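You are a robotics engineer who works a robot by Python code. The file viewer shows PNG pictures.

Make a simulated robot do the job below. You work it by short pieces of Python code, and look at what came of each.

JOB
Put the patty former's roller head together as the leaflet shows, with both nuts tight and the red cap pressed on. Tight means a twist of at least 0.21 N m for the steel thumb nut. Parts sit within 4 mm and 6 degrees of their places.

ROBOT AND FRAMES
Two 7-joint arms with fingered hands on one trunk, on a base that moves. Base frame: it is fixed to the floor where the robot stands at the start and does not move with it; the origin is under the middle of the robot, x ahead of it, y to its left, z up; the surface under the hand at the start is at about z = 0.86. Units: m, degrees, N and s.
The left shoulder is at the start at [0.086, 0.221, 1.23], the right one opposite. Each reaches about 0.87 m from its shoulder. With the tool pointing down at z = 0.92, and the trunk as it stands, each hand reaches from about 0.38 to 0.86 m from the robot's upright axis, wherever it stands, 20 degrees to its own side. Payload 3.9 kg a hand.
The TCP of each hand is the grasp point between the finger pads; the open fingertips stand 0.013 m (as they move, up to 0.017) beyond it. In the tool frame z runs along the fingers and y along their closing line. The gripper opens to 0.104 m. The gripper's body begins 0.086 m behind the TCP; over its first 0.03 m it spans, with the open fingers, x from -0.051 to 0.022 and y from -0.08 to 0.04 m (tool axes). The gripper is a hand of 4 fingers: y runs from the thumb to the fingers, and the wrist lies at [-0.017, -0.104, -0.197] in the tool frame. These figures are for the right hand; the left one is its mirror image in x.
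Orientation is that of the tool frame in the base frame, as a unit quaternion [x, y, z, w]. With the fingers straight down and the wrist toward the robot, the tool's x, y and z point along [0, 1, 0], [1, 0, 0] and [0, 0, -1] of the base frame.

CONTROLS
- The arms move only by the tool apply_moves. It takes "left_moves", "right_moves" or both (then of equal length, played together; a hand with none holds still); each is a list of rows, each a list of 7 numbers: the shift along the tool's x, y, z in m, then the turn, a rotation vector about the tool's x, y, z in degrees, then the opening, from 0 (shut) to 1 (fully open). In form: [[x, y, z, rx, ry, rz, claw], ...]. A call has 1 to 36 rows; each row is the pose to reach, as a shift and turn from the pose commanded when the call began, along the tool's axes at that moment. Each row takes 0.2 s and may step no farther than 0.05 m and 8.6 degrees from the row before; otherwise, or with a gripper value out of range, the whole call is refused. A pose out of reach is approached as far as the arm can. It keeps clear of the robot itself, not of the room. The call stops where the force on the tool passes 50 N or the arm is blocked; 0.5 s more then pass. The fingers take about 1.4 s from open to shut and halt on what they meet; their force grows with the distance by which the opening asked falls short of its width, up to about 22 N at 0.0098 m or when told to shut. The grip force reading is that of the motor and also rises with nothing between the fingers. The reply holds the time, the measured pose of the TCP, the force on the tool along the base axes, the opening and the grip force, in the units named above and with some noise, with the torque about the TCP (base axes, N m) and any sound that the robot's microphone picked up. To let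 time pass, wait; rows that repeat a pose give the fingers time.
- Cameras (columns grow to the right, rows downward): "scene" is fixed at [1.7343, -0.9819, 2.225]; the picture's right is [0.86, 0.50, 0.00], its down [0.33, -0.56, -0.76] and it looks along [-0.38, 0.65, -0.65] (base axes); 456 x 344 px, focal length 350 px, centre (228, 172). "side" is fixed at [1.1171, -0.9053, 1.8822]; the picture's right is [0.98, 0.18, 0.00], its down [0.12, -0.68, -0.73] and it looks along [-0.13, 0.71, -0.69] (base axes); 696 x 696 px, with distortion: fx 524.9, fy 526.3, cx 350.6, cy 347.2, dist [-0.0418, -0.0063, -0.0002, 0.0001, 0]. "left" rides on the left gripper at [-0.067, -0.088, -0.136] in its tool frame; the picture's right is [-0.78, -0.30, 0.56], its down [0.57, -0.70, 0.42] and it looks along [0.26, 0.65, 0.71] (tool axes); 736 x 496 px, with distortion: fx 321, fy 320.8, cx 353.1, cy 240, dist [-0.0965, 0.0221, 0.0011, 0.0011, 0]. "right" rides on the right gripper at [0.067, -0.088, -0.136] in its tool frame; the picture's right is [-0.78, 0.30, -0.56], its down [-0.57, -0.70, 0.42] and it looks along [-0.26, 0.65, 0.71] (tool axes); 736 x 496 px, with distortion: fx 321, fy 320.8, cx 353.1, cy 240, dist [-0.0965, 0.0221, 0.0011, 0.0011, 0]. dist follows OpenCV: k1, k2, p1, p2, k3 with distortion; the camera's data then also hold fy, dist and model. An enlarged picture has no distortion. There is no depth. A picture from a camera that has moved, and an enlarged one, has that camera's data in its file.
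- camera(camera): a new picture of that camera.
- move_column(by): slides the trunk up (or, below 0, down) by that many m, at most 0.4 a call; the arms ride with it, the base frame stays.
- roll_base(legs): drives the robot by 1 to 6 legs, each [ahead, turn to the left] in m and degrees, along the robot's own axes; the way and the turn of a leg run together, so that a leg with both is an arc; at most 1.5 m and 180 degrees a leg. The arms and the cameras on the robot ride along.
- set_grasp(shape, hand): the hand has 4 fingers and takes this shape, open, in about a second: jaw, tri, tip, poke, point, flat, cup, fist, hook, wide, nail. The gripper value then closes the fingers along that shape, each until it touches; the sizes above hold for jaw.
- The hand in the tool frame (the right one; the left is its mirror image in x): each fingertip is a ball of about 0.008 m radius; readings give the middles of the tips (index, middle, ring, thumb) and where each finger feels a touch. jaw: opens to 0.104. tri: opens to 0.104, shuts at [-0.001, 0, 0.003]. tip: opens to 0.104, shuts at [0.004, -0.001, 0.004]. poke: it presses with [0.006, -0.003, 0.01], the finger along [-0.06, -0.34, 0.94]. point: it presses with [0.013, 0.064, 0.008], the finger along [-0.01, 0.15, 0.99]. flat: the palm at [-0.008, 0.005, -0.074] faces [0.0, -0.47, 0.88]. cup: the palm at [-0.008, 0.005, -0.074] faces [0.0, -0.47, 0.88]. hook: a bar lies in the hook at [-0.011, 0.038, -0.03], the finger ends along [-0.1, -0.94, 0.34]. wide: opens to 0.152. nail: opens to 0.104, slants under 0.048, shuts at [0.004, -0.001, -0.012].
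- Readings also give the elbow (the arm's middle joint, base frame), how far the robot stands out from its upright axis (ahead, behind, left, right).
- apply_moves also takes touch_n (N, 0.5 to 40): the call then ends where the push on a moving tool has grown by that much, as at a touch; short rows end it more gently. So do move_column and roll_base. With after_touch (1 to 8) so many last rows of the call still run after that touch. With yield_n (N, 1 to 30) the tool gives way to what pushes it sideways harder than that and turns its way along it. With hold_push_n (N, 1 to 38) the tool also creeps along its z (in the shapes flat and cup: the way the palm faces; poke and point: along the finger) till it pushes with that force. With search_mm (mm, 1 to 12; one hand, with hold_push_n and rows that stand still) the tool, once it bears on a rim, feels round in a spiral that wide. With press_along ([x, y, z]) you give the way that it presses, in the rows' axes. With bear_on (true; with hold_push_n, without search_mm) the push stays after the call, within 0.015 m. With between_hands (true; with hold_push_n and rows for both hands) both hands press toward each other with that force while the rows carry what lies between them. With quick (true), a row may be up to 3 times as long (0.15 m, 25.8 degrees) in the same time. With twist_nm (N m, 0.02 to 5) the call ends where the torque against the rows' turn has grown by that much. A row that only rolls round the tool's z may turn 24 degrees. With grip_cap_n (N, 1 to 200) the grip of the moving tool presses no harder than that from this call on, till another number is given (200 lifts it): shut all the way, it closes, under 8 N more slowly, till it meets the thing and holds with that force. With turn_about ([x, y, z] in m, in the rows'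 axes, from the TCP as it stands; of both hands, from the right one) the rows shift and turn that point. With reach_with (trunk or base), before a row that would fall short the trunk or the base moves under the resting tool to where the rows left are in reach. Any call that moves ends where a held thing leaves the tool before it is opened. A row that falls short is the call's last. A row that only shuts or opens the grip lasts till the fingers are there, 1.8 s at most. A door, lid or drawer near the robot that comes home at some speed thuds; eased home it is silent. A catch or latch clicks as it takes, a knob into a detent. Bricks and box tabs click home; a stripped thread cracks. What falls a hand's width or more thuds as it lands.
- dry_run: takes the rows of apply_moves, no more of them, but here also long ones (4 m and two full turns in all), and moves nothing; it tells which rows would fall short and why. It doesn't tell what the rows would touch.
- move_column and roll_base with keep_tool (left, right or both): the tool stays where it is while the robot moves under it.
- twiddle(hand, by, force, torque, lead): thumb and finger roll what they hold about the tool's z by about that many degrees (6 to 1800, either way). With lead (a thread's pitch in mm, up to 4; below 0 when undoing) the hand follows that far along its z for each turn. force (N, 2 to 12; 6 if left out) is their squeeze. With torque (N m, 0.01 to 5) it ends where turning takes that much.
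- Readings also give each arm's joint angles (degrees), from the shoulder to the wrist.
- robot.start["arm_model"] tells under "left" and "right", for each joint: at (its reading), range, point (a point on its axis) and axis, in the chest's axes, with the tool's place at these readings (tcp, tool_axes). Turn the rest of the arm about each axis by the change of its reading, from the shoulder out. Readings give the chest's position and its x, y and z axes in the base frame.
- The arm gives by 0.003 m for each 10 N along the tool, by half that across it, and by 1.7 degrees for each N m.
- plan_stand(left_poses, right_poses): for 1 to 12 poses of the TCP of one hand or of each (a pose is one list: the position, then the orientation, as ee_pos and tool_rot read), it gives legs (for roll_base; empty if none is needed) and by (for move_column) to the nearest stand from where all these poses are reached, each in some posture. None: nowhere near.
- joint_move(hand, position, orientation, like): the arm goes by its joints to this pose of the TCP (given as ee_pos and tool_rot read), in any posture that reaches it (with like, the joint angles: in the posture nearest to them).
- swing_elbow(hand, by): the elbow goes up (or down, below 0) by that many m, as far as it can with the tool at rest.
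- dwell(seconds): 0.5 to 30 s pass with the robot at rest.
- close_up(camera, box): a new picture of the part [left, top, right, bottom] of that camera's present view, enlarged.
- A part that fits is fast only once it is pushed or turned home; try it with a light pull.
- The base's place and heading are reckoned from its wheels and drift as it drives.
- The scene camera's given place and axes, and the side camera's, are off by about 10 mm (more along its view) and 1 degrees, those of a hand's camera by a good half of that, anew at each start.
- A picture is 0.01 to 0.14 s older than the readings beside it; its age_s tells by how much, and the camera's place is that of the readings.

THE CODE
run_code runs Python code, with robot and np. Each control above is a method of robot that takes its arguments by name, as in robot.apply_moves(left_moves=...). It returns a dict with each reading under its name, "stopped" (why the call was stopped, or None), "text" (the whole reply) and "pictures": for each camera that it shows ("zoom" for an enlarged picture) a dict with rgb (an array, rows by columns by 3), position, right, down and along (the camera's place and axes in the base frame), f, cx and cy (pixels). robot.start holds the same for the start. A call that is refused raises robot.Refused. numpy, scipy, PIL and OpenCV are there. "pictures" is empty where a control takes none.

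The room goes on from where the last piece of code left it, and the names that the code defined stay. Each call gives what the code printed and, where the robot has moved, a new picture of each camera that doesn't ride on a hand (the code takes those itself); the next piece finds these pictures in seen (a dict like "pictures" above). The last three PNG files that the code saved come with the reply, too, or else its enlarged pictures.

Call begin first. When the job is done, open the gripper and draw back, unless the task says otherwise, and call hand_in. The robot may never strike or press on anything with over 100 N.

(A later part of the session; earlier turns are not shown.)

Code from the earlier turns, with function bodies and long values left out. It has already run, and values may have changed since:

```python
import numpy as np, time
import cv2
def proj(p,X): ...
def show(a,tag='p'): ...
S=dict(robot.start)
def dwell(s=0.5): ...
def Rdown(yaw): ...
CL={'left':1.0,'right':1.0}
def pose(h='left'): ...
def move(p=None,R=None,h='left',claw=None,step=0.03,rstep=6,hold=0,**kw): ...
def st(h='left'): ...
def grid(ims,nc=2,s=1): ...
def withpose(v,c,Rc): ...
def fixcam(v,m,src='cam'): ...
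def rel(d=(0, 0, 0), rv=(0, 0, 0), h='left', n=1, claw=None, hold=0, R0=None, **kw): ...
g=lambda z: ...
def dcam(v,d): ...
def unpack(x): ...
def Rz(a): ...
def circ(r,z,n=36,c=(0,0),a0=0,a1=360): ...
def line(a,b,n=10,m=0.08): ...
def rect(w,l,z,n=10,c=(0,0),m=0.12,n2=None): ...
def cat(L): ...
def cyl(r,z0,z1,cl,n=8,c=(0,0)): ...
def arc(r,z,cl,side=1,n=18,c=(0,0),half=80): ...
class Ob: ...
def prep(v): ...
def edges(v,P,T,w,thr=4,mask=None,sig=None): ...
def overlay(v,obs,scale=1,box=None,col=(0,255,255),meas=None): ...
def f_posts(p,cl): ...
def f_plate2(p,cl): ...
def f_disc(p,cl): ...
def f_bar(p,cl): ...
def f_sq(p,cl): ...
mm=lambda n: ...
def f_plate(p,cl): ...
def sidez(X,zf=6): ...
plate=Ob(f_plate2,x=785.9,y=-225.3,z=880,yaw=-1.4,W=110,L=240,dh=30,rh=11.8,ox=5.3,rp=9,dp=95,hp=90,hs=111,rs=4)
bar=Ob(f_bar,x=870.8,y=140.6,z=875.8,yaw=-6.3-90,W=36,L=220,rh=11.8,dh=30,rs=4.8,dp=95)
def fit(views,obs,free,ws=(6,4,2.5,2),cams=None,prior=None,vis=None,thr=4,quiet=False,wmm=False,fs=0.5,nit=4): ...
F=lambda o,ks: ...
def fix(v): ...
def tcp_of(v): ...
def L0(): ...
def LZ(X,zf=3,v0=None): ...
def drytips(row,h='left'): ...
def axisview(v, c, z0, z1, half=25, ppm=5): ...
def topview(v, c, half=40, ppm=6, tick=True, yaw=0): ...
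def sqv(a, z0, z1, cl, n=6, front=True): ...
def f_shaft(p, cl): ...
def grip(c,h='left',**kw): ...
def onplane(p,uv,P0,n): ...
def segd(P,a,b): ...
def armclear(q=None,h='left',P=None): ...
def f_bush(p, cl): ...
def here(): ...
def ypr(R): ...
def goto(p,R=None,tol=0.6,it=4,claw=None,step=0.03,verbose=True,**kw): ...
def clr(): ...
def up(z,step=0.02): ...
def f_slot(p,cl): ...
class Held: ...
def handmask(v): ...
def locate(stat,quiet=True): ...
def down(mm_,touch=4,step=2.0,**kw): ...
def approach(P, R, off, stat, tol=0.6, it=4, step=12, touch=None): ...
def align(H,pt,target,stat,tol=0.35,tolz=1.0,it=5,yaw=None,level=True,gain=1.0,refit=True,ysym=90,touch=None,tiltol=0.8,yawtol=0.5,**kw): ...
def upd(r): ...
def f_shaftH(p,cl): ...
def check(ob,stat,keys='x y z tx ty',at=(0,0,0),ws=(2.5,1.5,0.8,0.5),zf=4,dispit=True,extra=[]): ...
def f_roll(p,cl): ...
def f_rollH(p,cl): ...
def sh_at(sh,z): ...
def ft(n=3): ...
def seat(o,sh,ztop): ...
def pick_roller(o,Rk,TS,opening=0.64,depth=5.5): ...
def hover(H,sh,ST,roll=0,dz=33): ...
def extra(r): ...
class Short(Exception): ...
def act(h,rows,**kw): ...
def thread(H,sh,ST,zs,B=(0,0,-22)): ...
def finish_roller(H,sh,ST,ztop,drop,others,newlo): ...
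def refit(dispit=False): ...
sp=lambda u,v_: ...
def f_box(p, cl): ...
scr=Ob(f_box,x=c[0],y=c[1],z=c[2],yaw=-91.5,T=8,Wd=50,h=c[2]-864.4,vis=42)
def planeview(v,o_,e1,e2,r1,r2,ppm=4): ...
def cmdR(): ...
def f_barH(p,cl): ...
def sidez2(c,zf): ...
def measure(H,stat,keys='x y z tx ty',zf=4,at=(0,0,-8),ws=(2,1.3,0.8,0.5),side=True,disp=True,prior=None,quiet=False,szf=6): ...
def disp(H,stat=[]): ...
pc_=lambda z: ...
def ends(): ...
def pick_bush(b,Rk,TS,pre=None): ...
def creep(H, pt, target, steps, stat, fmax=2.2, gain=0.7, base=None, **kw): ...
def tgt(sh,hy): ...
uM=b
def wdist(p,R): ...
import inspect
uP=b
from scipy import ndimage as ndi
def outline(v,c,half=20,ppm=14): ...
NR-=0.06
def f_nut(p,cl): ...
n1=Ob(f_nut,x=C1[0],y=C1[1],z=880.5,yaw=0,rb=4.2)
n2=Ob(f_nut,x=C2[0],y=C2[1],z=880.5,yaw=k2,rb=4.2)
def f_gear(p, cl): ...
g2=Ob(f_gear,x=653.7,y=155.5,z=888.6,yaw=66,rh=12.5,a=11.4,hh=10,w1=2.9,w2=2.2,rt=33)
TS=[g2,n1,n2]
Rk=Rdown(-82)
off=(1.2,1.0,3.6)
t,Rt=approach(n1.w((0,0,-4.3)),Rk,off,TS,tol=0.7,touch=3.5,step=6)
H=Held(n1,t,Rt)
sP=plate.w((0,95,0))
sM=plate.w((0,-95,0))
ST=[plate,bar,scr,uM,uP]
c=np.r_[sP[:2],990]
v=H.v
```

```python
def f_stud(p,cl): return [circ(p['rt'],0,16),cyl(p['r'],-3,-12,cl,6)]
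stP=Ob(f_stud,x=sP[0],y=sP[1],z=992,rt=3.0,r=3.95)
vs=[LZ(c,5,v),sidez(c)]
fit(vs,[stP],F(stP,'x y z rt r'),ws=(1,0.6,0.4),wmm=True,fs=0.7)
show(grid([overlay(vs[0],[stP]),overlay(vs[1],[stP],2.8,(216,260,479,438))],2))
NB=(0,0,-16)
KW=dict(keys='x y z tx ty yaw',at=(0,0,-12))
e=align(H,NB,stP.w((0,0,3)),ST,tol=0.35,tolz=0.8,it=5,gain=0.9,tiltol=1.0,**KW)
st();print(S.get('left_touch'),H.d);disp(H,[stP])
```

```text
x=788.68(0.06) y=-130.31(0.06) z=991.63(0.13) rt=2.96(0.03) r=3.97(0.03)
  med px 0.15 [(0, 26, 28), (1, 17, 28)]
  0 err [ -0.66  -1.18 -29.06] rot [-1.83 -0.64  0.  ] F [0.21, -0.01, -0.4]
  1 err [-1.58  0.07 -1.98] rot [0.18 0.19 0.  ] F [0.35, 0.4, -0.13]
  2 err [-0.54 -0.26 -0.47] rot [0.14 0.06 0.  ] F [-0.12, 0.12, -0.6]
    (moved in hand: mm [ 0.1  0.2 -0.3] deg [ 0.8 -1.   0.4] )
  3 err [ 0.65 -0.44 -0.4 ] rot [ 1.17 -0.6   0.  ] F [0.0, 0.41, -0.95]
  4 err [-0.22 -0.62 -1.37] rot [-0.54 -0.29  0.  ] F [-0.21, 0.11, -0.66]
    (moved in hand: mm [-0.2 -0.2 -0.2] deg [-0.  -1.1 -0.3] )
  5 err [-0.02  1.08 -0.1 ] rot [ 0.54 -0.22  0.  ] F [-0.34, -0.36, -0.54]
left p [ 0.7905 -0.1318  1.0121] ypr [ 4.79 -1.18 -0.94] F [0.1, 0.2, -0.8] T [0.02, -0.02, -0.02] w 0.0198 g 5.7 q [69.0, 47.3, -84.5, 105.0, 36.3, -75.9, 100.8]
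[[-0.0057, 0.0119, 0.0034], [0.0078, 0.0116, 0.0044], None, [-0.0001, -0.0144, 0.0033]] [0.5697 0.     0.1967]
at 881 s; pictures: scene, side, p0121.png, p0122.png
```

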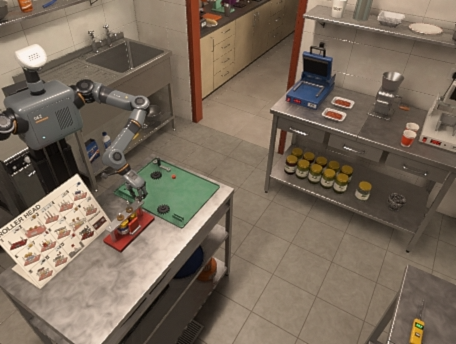

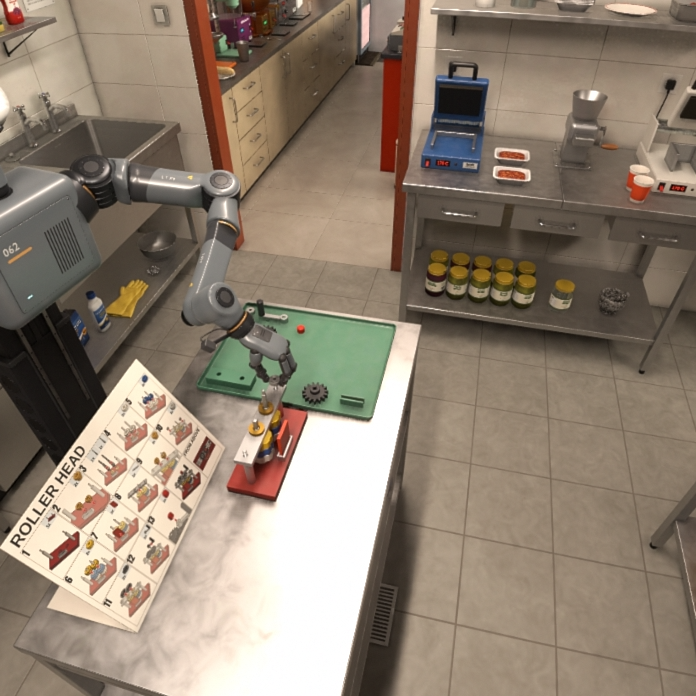

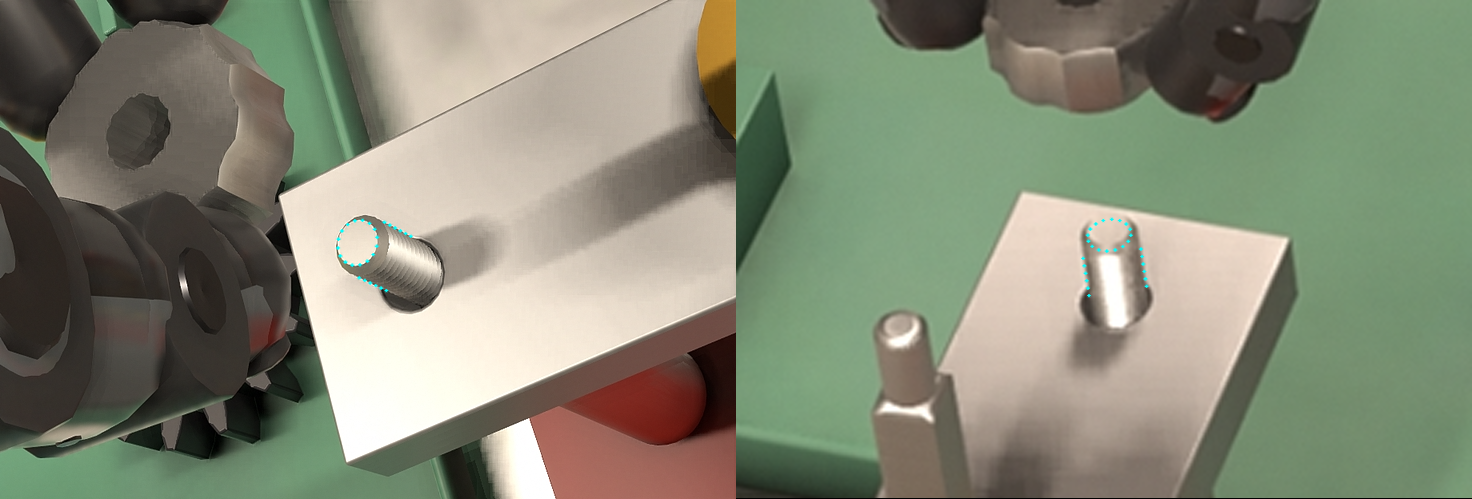

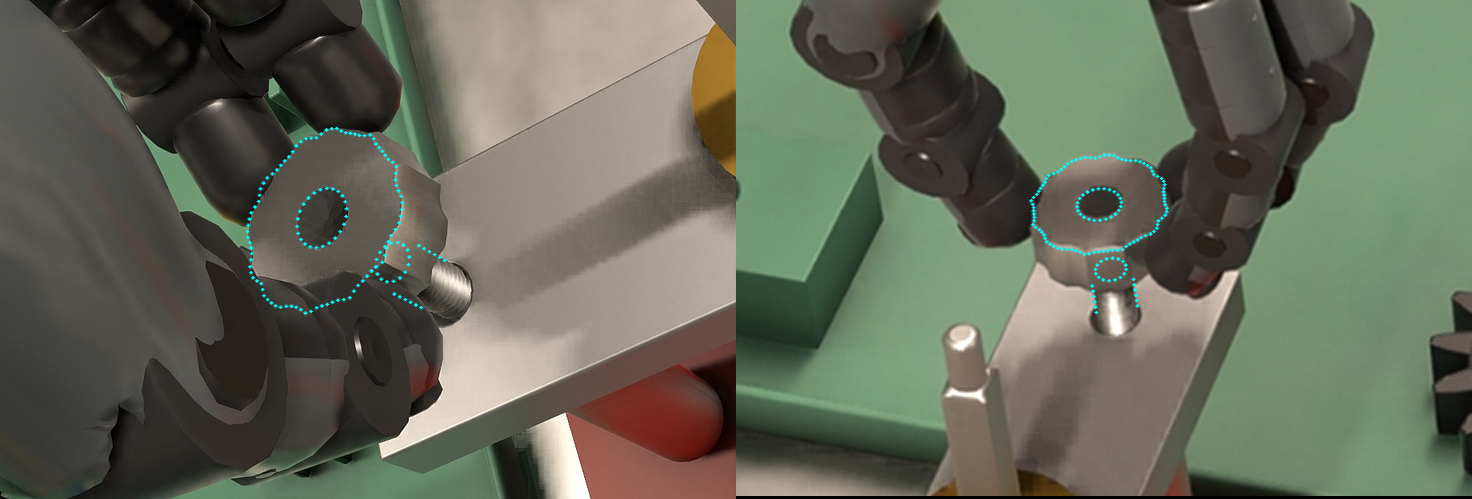

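```python
e=align(H,NB,stP.w((0,0,3)),ST,tol=0.4,tolz=0.8,it=3,gain=0.8,tiltol=2.5,**KW)
dwell(1.0);F0=np.array(S['left_mean force']);print(F0)
r=creep(H,NB,lambda z:stP.w((0,0,0))[:2],[2,1.5,1.5,1.5,1.5,1.5],ST,fmax=1.6,base=F0,**KW)
st();disp(H,[stP])
```

```text
0 err [ 0.05  1.25 -0.22] rot [ 0.82 -0.1   0.  ] F [-0.34, -0.36, -0.54]
    (moved in hand: mm [0.2 0.3 0.3] deg [0.2 1.3 0.3] )
  1 err [-0.54 -0.5   0.35] rot [-0.43 -0.43  0.  ] F [-0.22, 0.33, -0.65]
    (moved in hand: mm [-0.3 -0.6 -0.1] deg [-1.4  1.5 -1.2] )
  2 err [ 1.13 -0.21 -0.53] rot [-2.08  0.8   0.  ] F [0.01, 0.32, -0.56]
  3 err [-0.09 -0.18 -0.27] rot [-2.4   0.76  0.  ] F [0.02, 0.11, -0.8]
[ 0.11 -0.3  -0.51]
  z 993.6 off [ 0.1  -0.12] tilt [ 2.6 -0.9] yaw 87.8 dF [-0.1  0.6 -0.1]
  z 991.6 off [-0.24 -0.08] tilt [ 2.5 -0.8] yaw 87.7 dF [-0.2  0.3 -0.2]
    (moved in hand: mm [ 0.3  0.4 -0.2] deg [ 1.4 -1.1  0.8] )
  z 990.4 off [-0.52  0.65] tilt [1.3 0.4] yaw 86.8 dF [ 0.   0.5 -0.1]
    (moved in hand: mm [-0.1 -0.1 -0.2] deg [-0.   2.   0.2] )
  z 989.2 off [-0.84 -0.32] tilt [3.3 0.6] yaw 86.7 dF [0.2 0.9 0.6]
    (moved in hand: mm [-0.3 -0.1  0.2] deg [-0.6  0.3 -1.6] )
  z 987.7 off [ 0.05 -0.12] tilt [3.6 0.1] yaw 88.3 dF [-0.3  0.7 -0.4]
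    (moved in hand: mm [0.  0.1 0.2] deg [-0.  -0.7 -0.3] )
  z 985.6 off [ 0.07 -0.05] tilt [ 2.9 -0. ] yaw 88.6 dF [ 0.4  1.  -0.2]
left p [ 0.7889 -0.1316  1.0032] ypr [ 4.95 -1.18 -0.78] F [-0.8, 0.0, -1.0] T [0.02, -0.04, -0.03] w 0.0202 g 5.5 q [68.5, 46.7, -85.7, 104.0, 35.4, -74.8, 101.5]
at 892 s; pictures: scene, side, p0123.png
```

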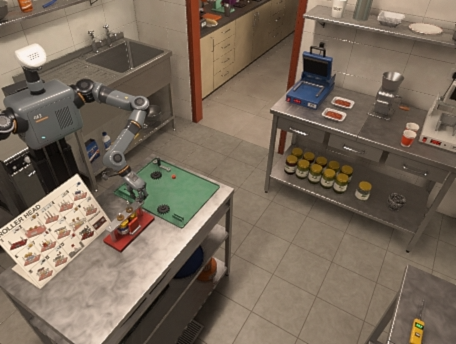

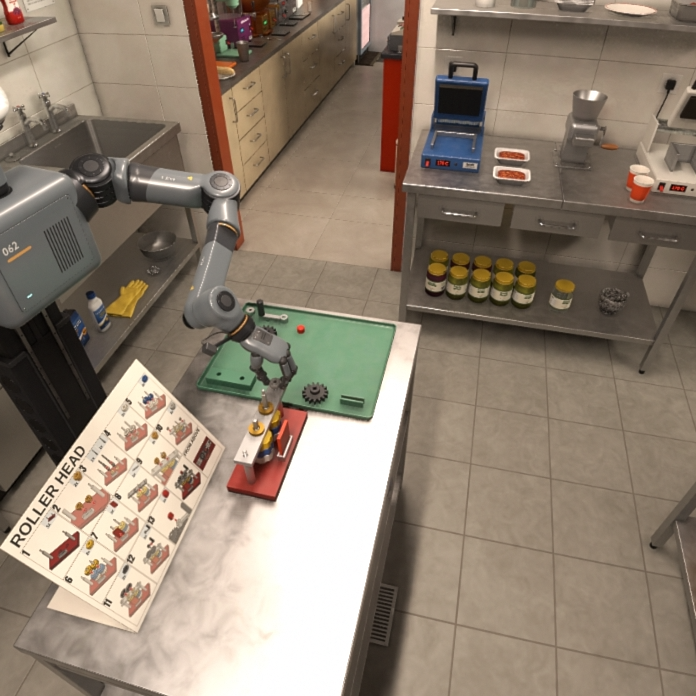

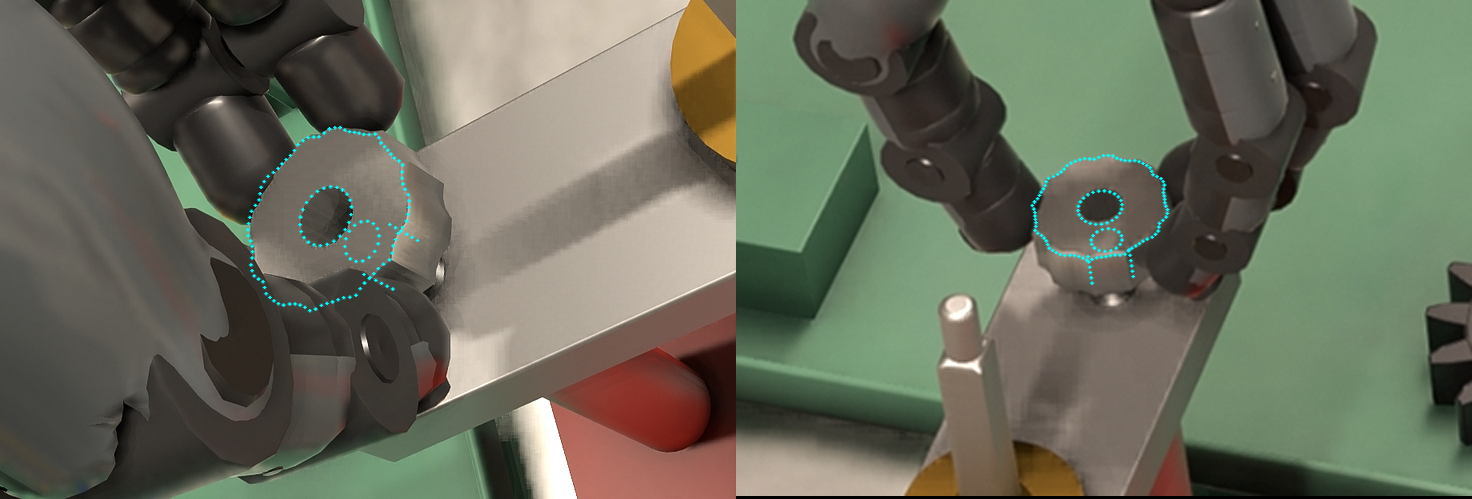

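```python
n1.p.update(tx=0.5,ty=0);H.set(H.t,H.Rt)
KW=dict(keys='x y z tx ty yaw',at=(0,0,-12),prior=dict(x=2,y=2,z=2,tx=0.2,ty=0.2,yaw=4),ws=(1.2,0.8,0.5))
r=creep(H,NB,lambda z:stP.w((0,0,0))[:2],[1,1,1,1,1,1],ST,fmax=1.5,base=F0,gain=0.4,**KW)
st();disp(H,[stP]);print(H.d)
```

```text
(moved in hand: mm [ 0.2  0.1 -0.1] deg [0.  0.1 0.9] )
  z 984.4 off [-0.08  0.28] tilt [0.7 0. ] yaw 87.7 dF [-0.2  0.1 -0.2]
  z 984.0 off [0.02 0.13] tilt [0.8 0. ] yaw 88.0 dF [-0.5  0.6  0.2]
  z 982.3 off [-0.11  0.05] tilt [0.7 0.1] yaw 87.8 dF [-0.3  0.2 -0.5]
  z 982.2 off [-0.06  0.06] tilt [0.7 0. ] yaw 87.7 dF [-0.6  0.9  0.3]
    (moved in hand: mm [ 0.   0.1 -0.4] deg [-0.   0.1 -0.7] )
  z 982.3 off [-0.11  0.11] tilt [ 0.8 -0. ] yaw 88.4 dF [-0.7  0.7  2.3]
left p [ 0.7888 -0.1321  0.999 ] ypr [ 4.95 -1.34 -0.79] F [0.6, 0.6, 1.8] T [-0.01, 0.0, -0.02] w 0.0211 g 5.9 q [68.1, 46.5, -85.8, 103.7, 34.9, -74.5, 101.7]
[ 0.658   0.0383 -0.173 ]
at 896 s; pictures: scene, side, p0124.png
```

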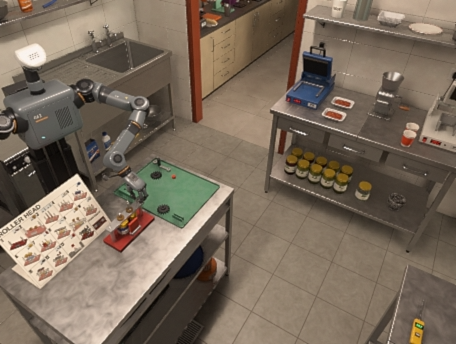

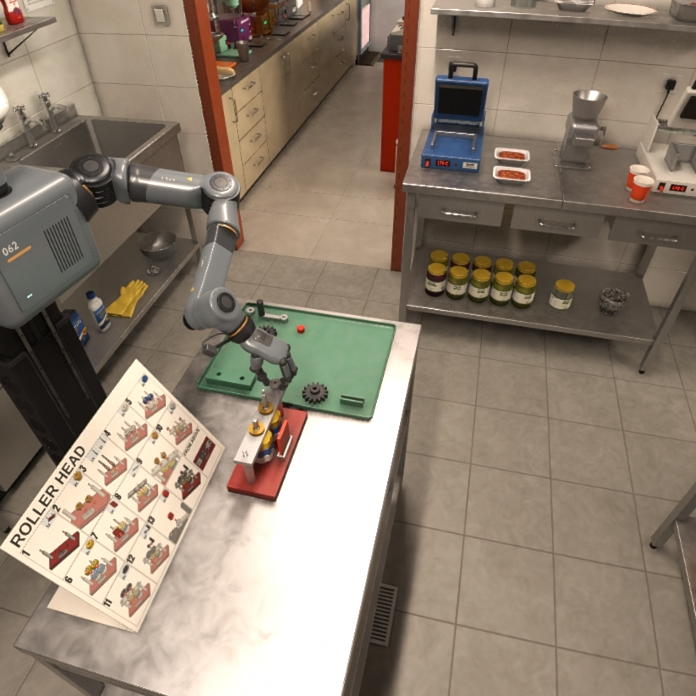

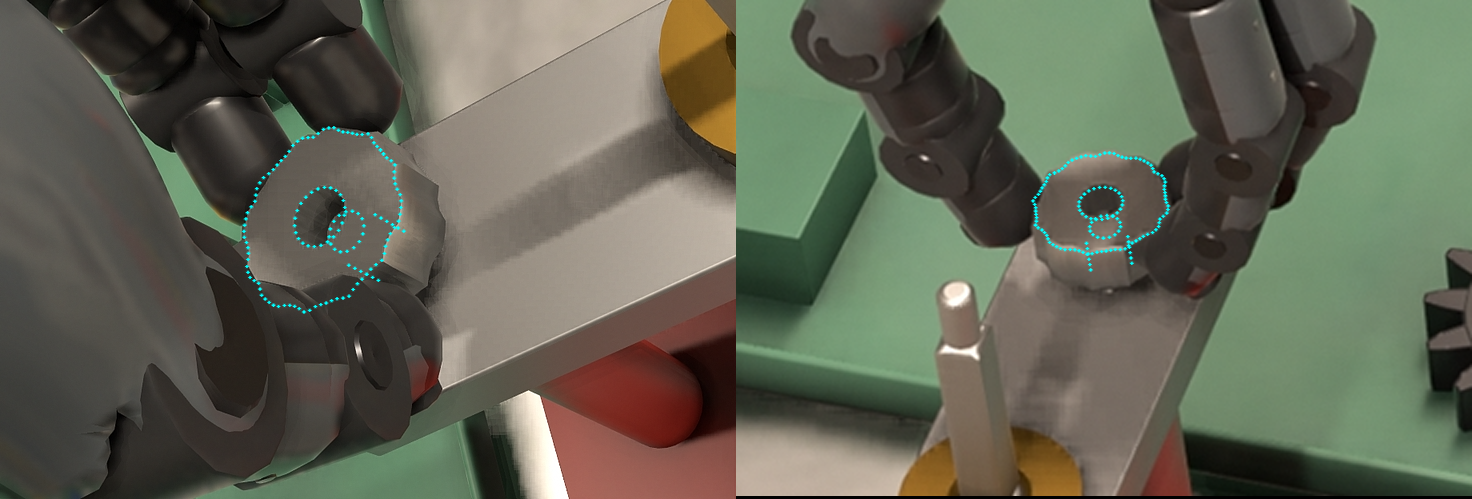

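```python
print(n1.p['z'],n1.p['yaw'])
KN=dict(keys='x y z yaw',at=(0,0,-8),ws=(1.2,0.8,0.5))
for k in range(2):
    r=rel((0,0,-0.0001),(0,0,-30),n=8,turn_about=list(map(float,H.d/1000)),twist_nm=0.15);dwell();st()
    measure(H,ST,quiet=True,disp=False,**KN);print({k:round(v,2) for k,v in n1.p.items()},S['left_mean force'])
disp(H,[stP]);print(r['text'])
```

```text
998.2531610487301 88.42867144126068
left p [ 0.7885 -0.1321  0.999 ] ypr [-25.15  -1.45  -0.92] F [0.3, 0.8, 1.0] T [0.01, 0.0, 0.02] w 0.0201 g 5.6 q [69.3, 55.3, -88.7, 106.5, 37.1, -49.7, 75.8]
    (moved in hand: mm [-0.4 -0.2 -0.2] deg [-0.   0.  -1.5] )
{'yaw': 59.8, 'tx': np.float64(0.56), 'ty': np.float64(-0.53), 'x': 788.38, 'y': -130.58, 'z': 998.45, 'rb': 4.18} [0.07, 0.72, 1.35]
left p [ 0.7875 -0.1317  0.9992] ypr [-54.97  -1.28  -0.89] F [-0.1, -0.4, 1.3] T [0.0, 0.03, 0.07] w 0.0195 g 5.2 q [77.3, 58.0, -96.1, 102.5, 64.1, -27.3, 33.5]
{'yaw': 30.52, 'tx': np.float64(0.33), 'ty': np.float64(-0.6), 'x': 788.45, 'y': -130.53, 'z': 998.37, 'rb': 4.18} [-0.01, -0.93, 0.88]
clock: 900.6
left_ee_pos: [0.7875, -0.1315, 0.9989]
left_tool_rot: [0.954, 0.3, -0.003, 0.014]
left_force: [-1.2, -2.2, 1.2]
left_torque: [-0.02, -0.01, 0.01]
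left_gripper_width: 0.0202
left_grasp_force: 5.3
left_shape: tri
left_fingertips: [[-0.0081, 0.0165, 0.0036], [0.0104, 0.0147, 0.0052], [0.0296, -0.0032, -0.0642], [-0.0003, -0.0188, 0.0027]]
left_touch: [[-0.0062, 0.0113, 0.0036], [0.0075, 0.0111, 0.004], -, [0.0002, -0.0124, 0.0035]]
left_joint angles: [77.4, 58.0, -96.2, 102.5, 64.3, -27.1, 33.2]
left_elbow: [0.5632, 0.2403, 1.3268]
right_ee_pos: [0.5777, -0.6224, 1.398]
right_tool_rot: [0.886, 0.463, 0.001, -0.001]
right_force: [0.7, -0.5, -0.8]
right_torque: [-0.02, 0.02, 0.03]
right_gripper_width: 0.1037
right_grasp_force: 0.1
right_shape: jaw
right_fingertips: [[0.0116, 0.0586, 0.0024], [-0.0114, 0.0602, 0.0035], [-0.0355, 0.0594, 0.0005], [-0.0003, -0.0596, 0.0012]]
right_joint angles: [50.5, 106.1, -17.5, 87.1, -90.6, 89.5, -153.5]
right_elbow: [0.1866, -0.5872, 1.423]
left joints allow a turn about the tool's z of: [0.0, -180.0]
trunk travel left (down, up): [-0.769, 0.171]
robot x, y, heading: [0.1695, -0.0855, -11.0]
stands out: [0.673, 0.242, 0.471, 0.563]
chest position: [0.1707, -0.0838, 1.3162]
chest axes: [[0.9809, -0.1947, -0.0001], [0.1947, 0.9809, 0.0005], [0.0, -0.0005, 1.0]]
at 901 s; pictures: scene, side, p0125.png
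```

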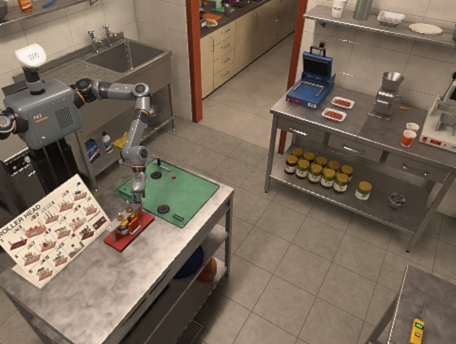

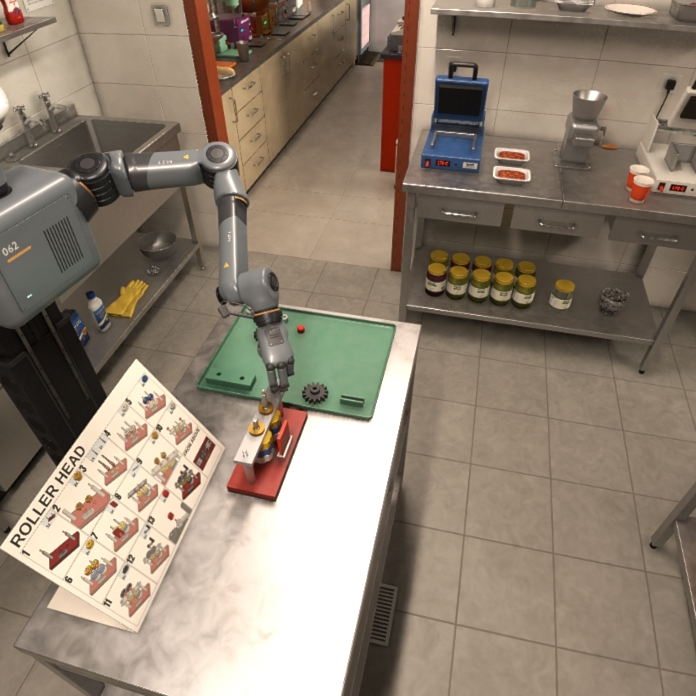

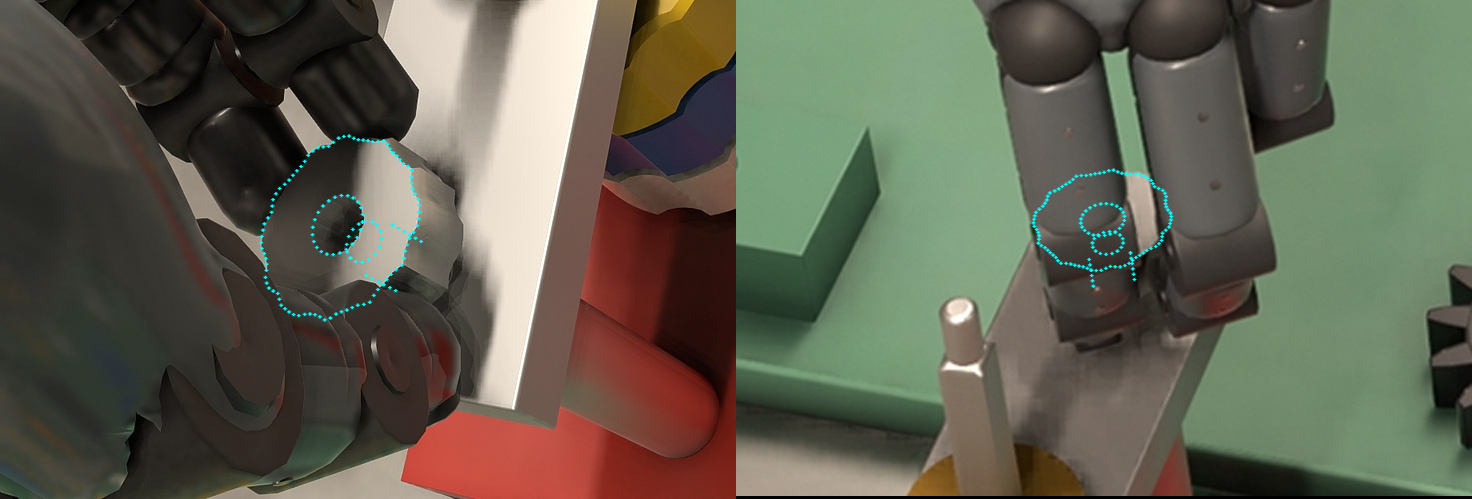

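```python
grip(0.33);dwell();rel((0,0,0.025),n=4)
move(np.array([0.789,-0.131,1.045]),Rdown(-2),rstep=6);dwell()
n1.p.update(tx=0,ty=0)
_=check(n1,ST,keys='x y z tx ty yaw',at=(0,0,-5),ws=(1.5,1,0.6,0.4),zf=5)
r=upd(robot.set_grasp(shape='tip',hand='left'));CL['left']=1.0
grip(0.34);dwell();print(S['left_fingertips'],S['left_gripper_width'])
v=L0();show(grid([v['rgb'],sidez(n1.w((0,0,30)))['rgb'][100:596]],2))
```

```text
x=788.31(0.03) y=-130.65(0.03) z=998.21(0.06) tx=0.40(0.19) ty=-0.28(0.17) yaw=30.44(0.22)
  med px 0.41 [(0, 97, 114), (1, 54, 114)]
[[-0.0095, 0.0239, 0.0043], [0.0115, -0.0026, -0.0443], [0.0299, -0.0065, -0.0542], [0.0003, -0.0264, 0.0027]] 0.0349
at 910 s; pictures: scene, side, p0126.png, p0127.png
```

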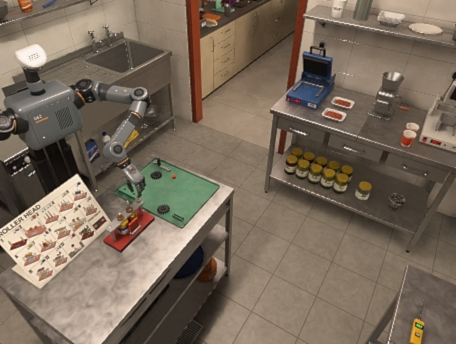

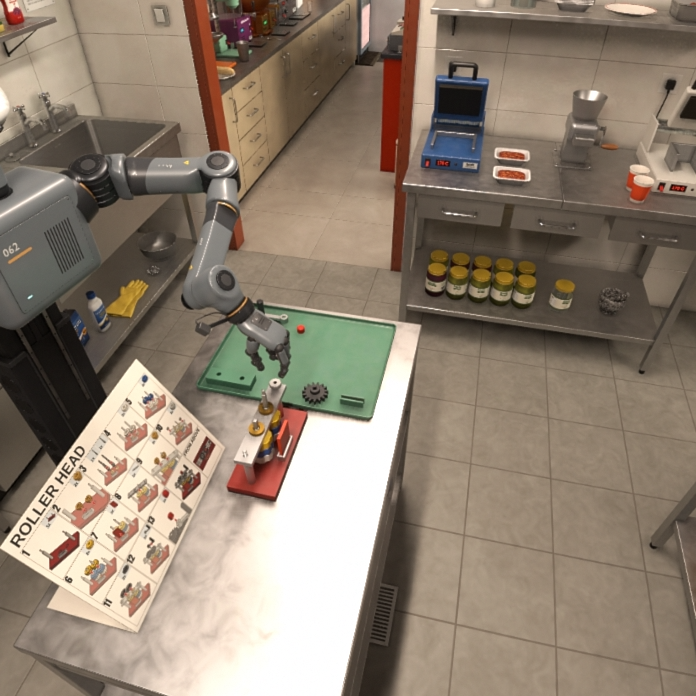

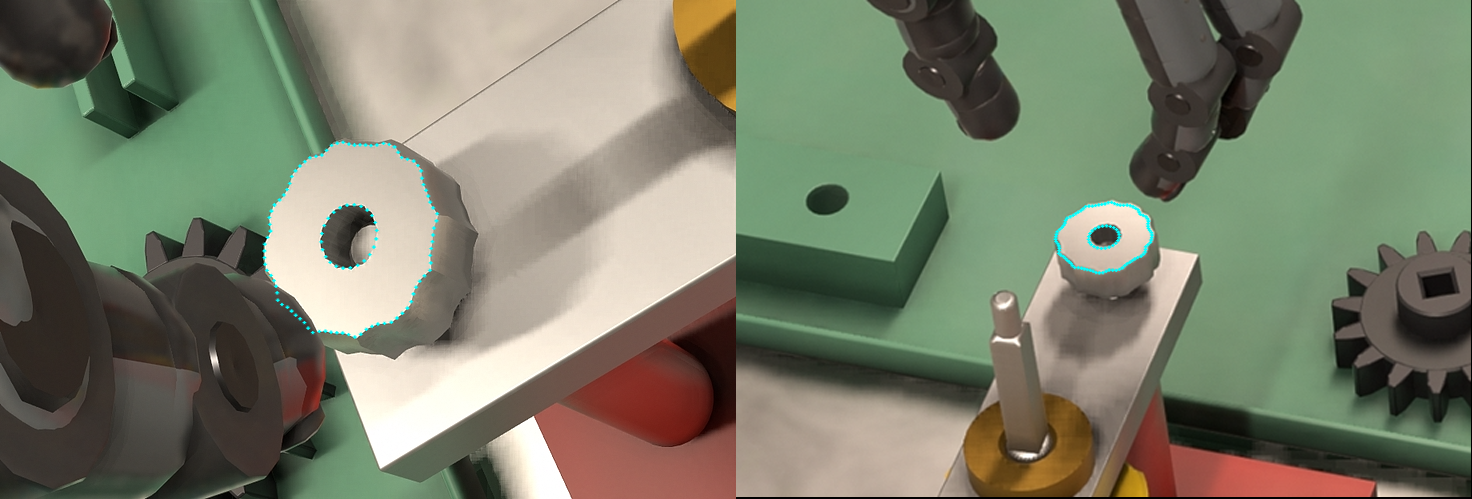

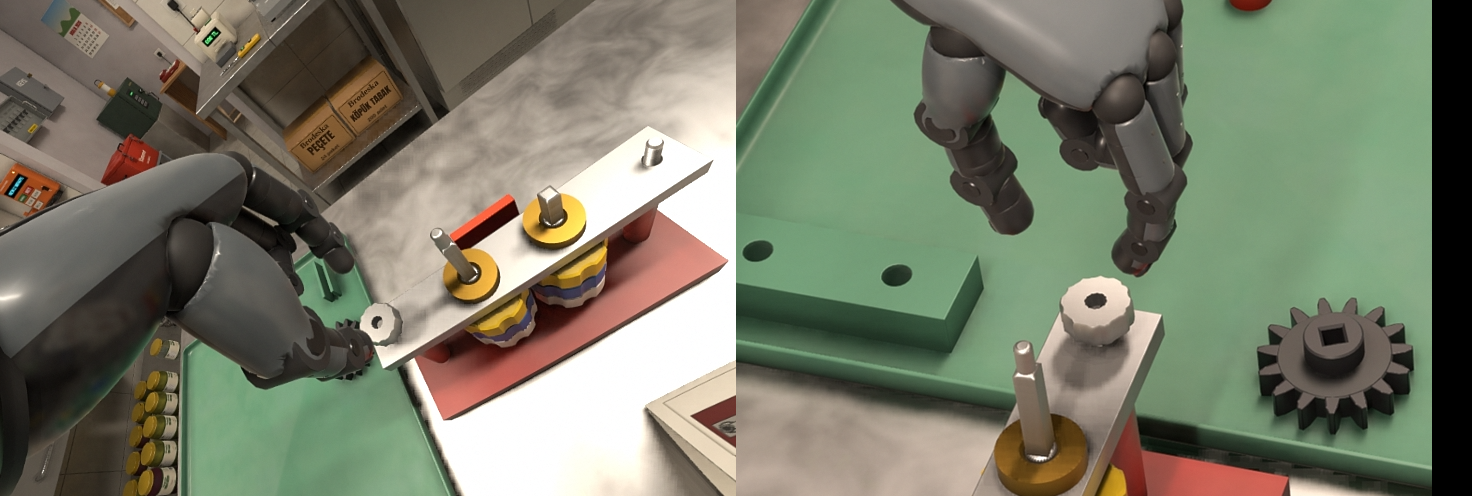

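```python
Rk=Rdown(-2);offT=(-4.3,-1.0,3.6)
approach(n1.w((0,0,10)),Rk,offT,ST,tol=1.0,it=2)
t,Rt=approach(n1.w((0,0,-4.5)),Rk,offT,ST,tol=0.6,touch=3.5,step=6)
t0=S['clock']
r=upd(robot.twiddle(hand='left',by=90,force=6,torque=0.1,lead=1.25))
print('\n'.join(l for l in r['text'].split('\n') if not l.startswith('right')));print(S['clock']-t0)
v=locate(ST);c=n1.w((0,0,0));vs=[LZ(c,5,v),sidez(c)]
show(grid([overlay(vs[0],[n1]),overlay(vs[1],[n1],2,(164,224,532,473))],2))
show(grid([topview(vs[0],c,20,12),topview(vs[1],c,20,12)],2))
```

```text
approach err [0.15 0.37 0.42] [-1.9 -0.1 -0. ] F [0.07, 0.13, -0.03] n 2
approach err [ 0.85  0.69 -0.25] [-2.  -0.1  0. ] F [-0.09, 0.25, 0.15] n 4
clock: 931.1
left_ee_pos: [0.7889, -0.1289, 0.9988]
left_tool_rot: [0.874, 0.485, -0.001, 0.001]
left_force: [0.4, 0.1, 0.0]
left_mean force: [0.18, -0.51, 0.22]
left_torque: [0.0, 0.0, 0.03]
left_gripper_width: 0.0311
left_grasp_force: 0.1
left_shape: tip
left_fingertips: [[-0.0089, 0.0217, 0.0036], [0.0114, -0.0031, -0.0462], [0.0299, -0.0065, -0.0542], [0.0004, -0.0243, 0.0016]]
left_joint angles: [63.6, 54.7, -81.2, 105.3, 41.3, -49.2, 61.8]
left_elbow: [0.5524, 0.2475, 1.2719]
trunk travel left (down, up): [-0.767, 0.173]
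robot x, y, heading: [0.1695, -0.0855, -11.0]
stands out: [0.666, 0.242, 0.468, 0.562]
chest position: [0.1708, -0.0836, 1.316]
chest axes: [[0.9809, -0.1944, -0.0001], [0.1944, 0.9809, 0.0], [0.0001, 0.0, 1.0]]
fingers rolled: 90.0
strokes: 2
13.5
at 931 s; pictures: scene, side, p0128.png, p0129.png
```

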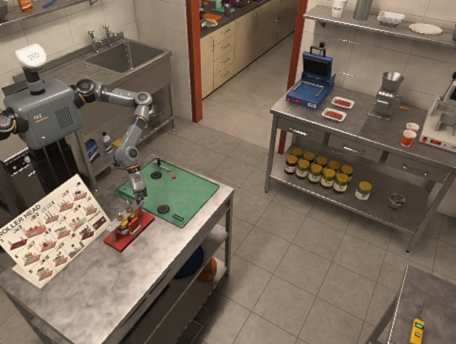

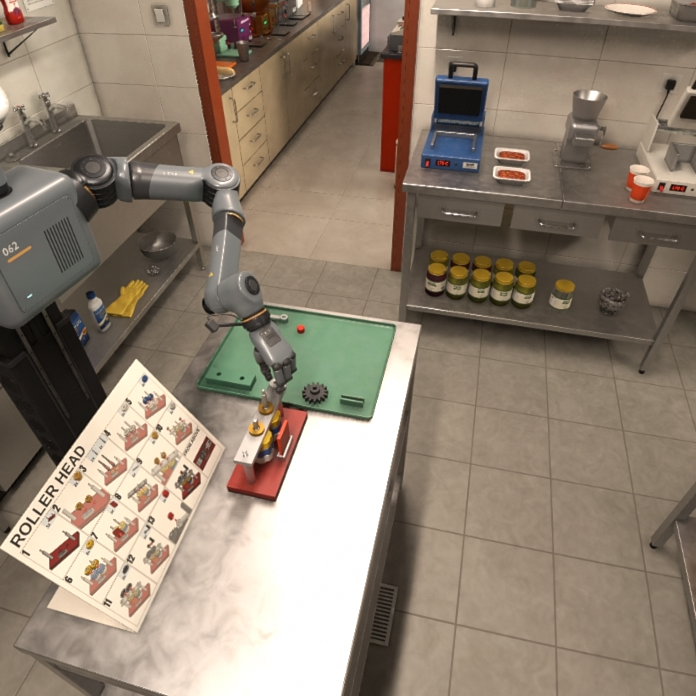

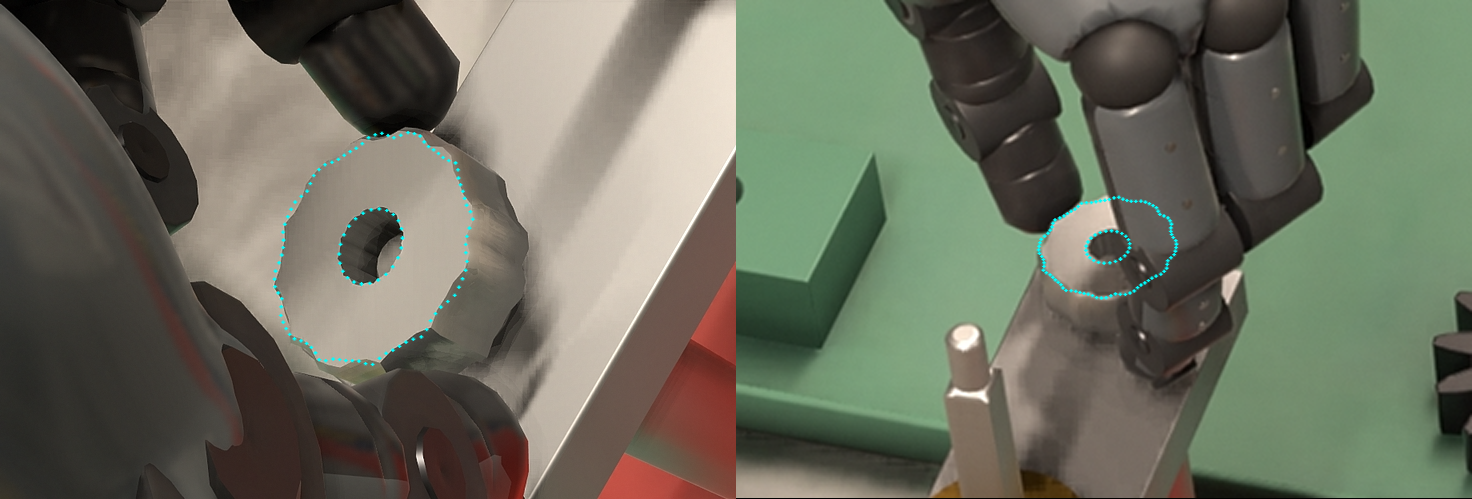

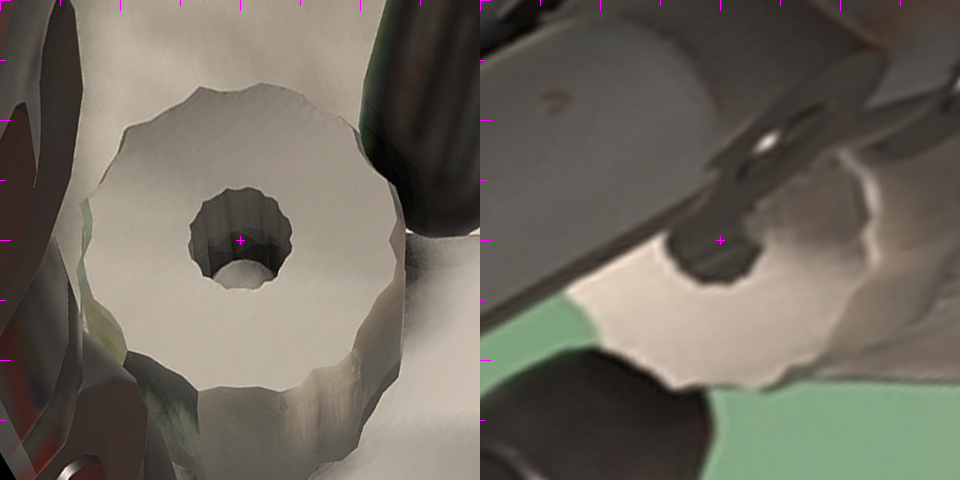

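```python
def nutyaw(n,vs,zs=None):
    # the flute pattern's turn, by matching edge strength along the model outline
    best=[]
    for yw in np.arange(0,360,2.):
        sc=0
        for v in vs:
            if 'gm' not in v:
                g=cv2.GaussianBlur(v['rgb'].astype(np.float32),(0,0),1.0)
                v['gm']=np.sqrt((cv2.Sobel(g,-1,1,0)**2+cv2.Sobel(g,-1,0,1)**2).sum(-1));v['gm']=np.sqrt(np.minimum(v['gm'],120))
            a=np.arange(0,360,2);th=np.radians(a+yw);P=np.c_[NR[a]*np.cos(th),NR[a]*np.sin(th),0*th]+n.w((0,0,0))
            q=proj(v,P/1000);sc+=ndi.map_coordinates(v['gm'],[q[:,1],q[:,0]],order=1).mean()
        best.append(sc)
    best=np.array(best);pk=[i for i in range(180) if best[i]>=best[i-1] and best[i]>=best[(i+1)%180]];pk.sort(key=lambda i:-best[i])
    return [(int(i*2),round(float(best[i]),2)) for i in pk[:4]]
def nutfit(n,stat,side=True,dispit=True):
    v=locate(stat);c=n.w((0,0,0));vs=[LZ(c,5,v)]+([sidez(c)] if side else [])
    fit(vs,[n],F(n,'z'),ws=(1.6,1.0,0.7),wmm=True,quiet=True,fs=0.7)
    c_=nutyaw(n,vs);n.p['yaw']=c_[0][0]
    fit(vs,[n],F(n,'x y z yaw'),ws=(0.8,0.5,0.4),wmm=True,quiet=True,fs=0.7,prior=dict(x=0.3,y=0.3,z=2,yaw=4))
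    print('nut',{k:round(float(n.p[k]),2) for k in ('x','y','z','yaw')},c_,'hand yaw',ypr(tcp_of(v)[1]).round(1),'tcp',tcp_of(v)[0].round(1))
    if dispit: show(grid([overlay(vs[0],[n])]+([overlay(vs[1],[n],2,(164,224,532,473))] if side else []),2))
    return vs
n1.p.update(tx=0,ty=0)
_=nutfit(n1,ST)
```

```text
nut {'x': 788.25, 'y': -130.7, 'z': 998.37, 'yaw': 305.68} [(306, 18.12), (246, 16.52), (186, 16.4), (66, 16.31)] hand yaw [-31.9  -0.1  -0.1] tcp [ 788.5 -128.9  997.1]
at 931 s; pictures: p0130.png
```

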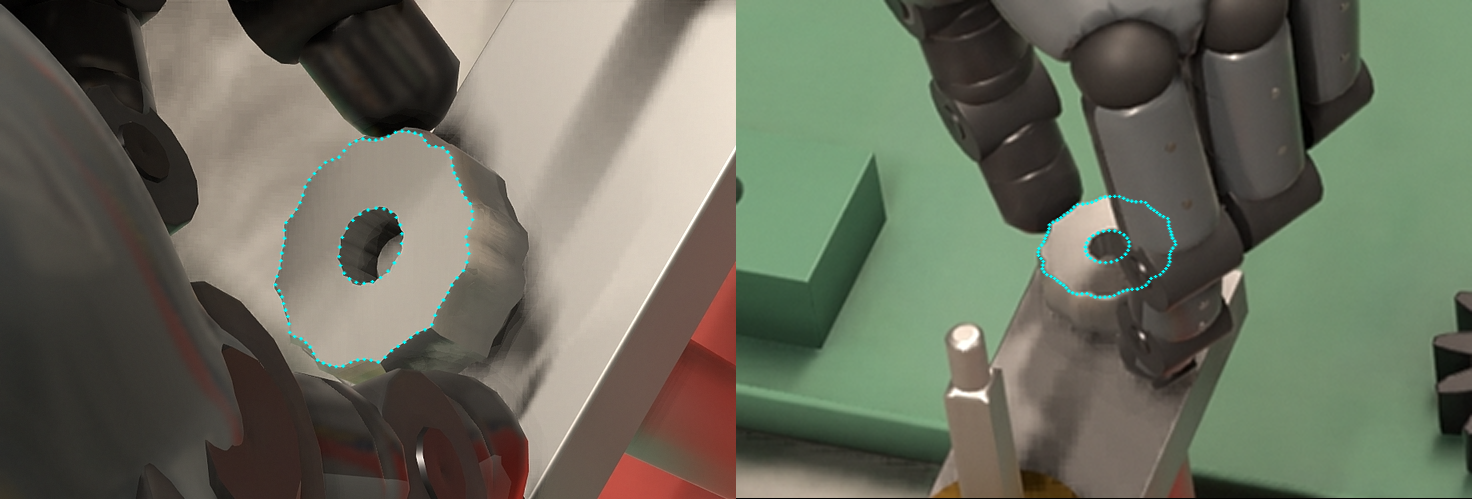

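```python
def back_to(n,yaw,stat,dz=-4.5,off=None):
    off=offT if off is None else off
    y0=ypr(pose()[1])[0];d=yaw-y0
    if abs(d)>1: rel((0,0,0),(0,0,d),n=int(np.ceil(abs(d)/6)),turn_about=[off[0]/1000,off[1]/1000,0]);dwell()
    return approach(n.w((0,0,dz)),Rdown(yaw),off,stat,tol=0.7,it=3,step=6)
def tw(by,**kw):
    t0=S['clock'];r=upd(robot.twiddle(hand='left',by=by,**kw))
    keep=('left_ee_pos','left_mean force','left_torque','left_gripper_width','left_grasp_force')
    print(' | '.join(l for l in r['text'].split('\n') if l.startswith(keep) or not l.startswith(('right','left','trunk','robot x','stands','chest','clock'))),'| stopped',r['stopped'],'| dt %.0f'%(S['clock']-t0))
    CL['left']=float(np.clip(S['left_gripper_width']/0.104,0,1));return r
CL['left']=0.32;grip(0.33)
back_to(n1,3,ST)
r=tw(360,force=6,torque=0.1,lead=1.25)
_=nutfit(n1,ST)
```

```text
approach err [-0.24 -0.48  0.82] [2.8 0.1 0.1] F [0.24, -0.24, -0.13] n 3
left_ee_pos: [0.7867, -0.1301, 0.9977] | left_mean force: [0.15, -0.09, -0.19] | left_torque: [-0.02, -0.02, 0.01] | left_gripper_width: 0.0279 | left_grasp_force: 0.1 | fingers rolled: 360.0 | strokes: 4 | stopped None | dt 29
nut {'x': 788.1, 'y': -130.84, 'z': 997.16, 'yaw': 327.58} [(328, 18.04), (208, 17.12), (88, 16.79), (28, 16.58)] hand yaw [ 2.7 -0.1  0. ] tcp [ 787.  -130.3  996.6]
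at 966 s; pictures: scene, side, p0131.png
```

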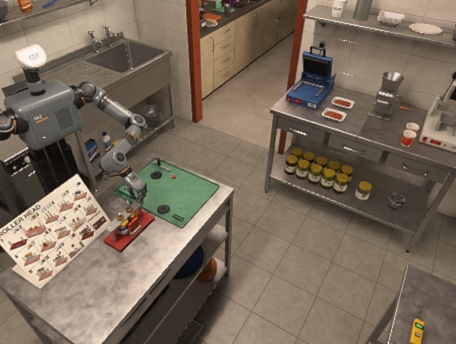

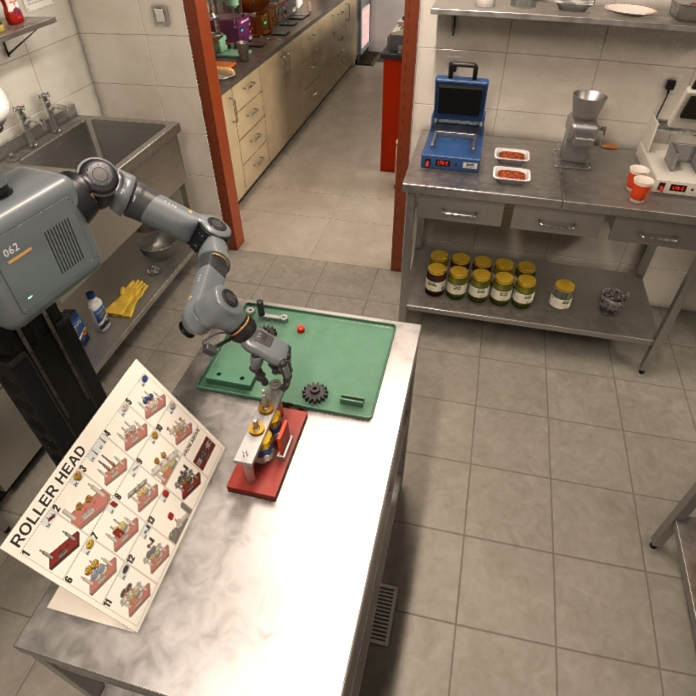

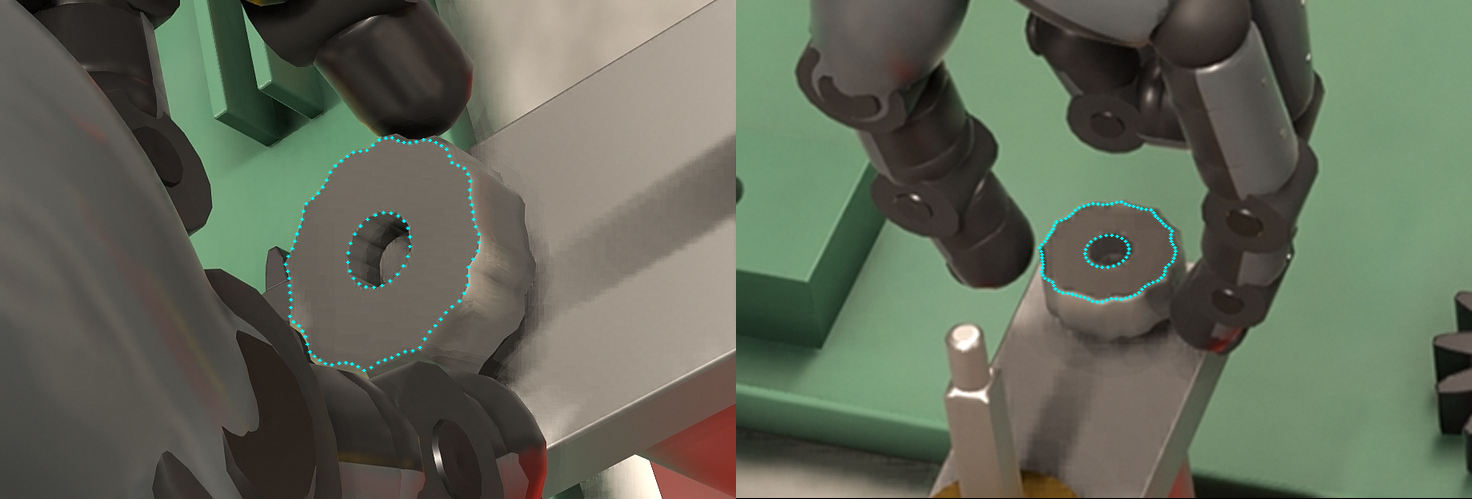

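```python
st();print(S['left_elbow'],S['left_fingertips']);print(r['text'][-600:])
def platecheck():
    o=plate.copy() if not callable(getattr(plate,'copy',None)) else plate.copy()
    vs=[sidez(plate.w((0,0,30)),4)];fit(vs,[o],F(o,'x y yaw'),ws=(3,2,1.2),wmm=True,quiet=True)
    print('plate shift',[round(float(o.p[k]-plate.p[k]),2) for k in ('x','y','yaw')]);return o
_=platecheck()
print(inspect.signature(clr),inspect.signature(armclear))
```

```text
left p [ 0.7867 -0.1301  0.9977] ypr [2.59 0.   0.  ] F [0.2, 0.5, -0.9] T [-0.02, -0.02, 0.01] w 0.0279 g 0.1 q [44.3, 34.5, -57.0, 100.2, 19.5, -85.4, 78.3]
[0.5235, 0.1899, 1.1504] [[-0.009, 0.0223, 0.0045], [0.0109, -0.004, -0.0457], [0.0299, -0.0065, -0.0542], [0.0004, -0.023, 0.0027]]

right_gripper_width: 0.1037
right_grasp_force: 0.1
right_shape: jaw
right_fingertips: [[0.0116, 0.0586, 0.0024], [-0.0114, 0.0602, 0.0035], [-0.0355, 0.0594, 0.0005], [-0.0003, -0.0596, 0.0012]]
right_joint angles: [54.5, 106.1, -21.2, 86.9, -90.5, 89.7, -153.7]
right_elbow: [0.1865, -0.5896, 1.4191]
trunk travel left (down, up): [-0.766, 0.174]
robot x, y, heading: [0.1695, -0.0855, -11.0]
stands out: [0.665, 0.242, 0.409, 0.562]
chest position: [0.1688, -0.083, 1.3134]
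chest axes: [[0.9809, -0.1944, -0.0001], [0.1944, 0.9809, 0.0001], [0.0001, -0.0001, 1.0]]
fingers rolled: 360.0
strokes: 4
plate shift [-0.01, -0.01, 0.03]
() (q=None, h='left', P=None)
at 966 s; pictures: 2423_zoom.png
```

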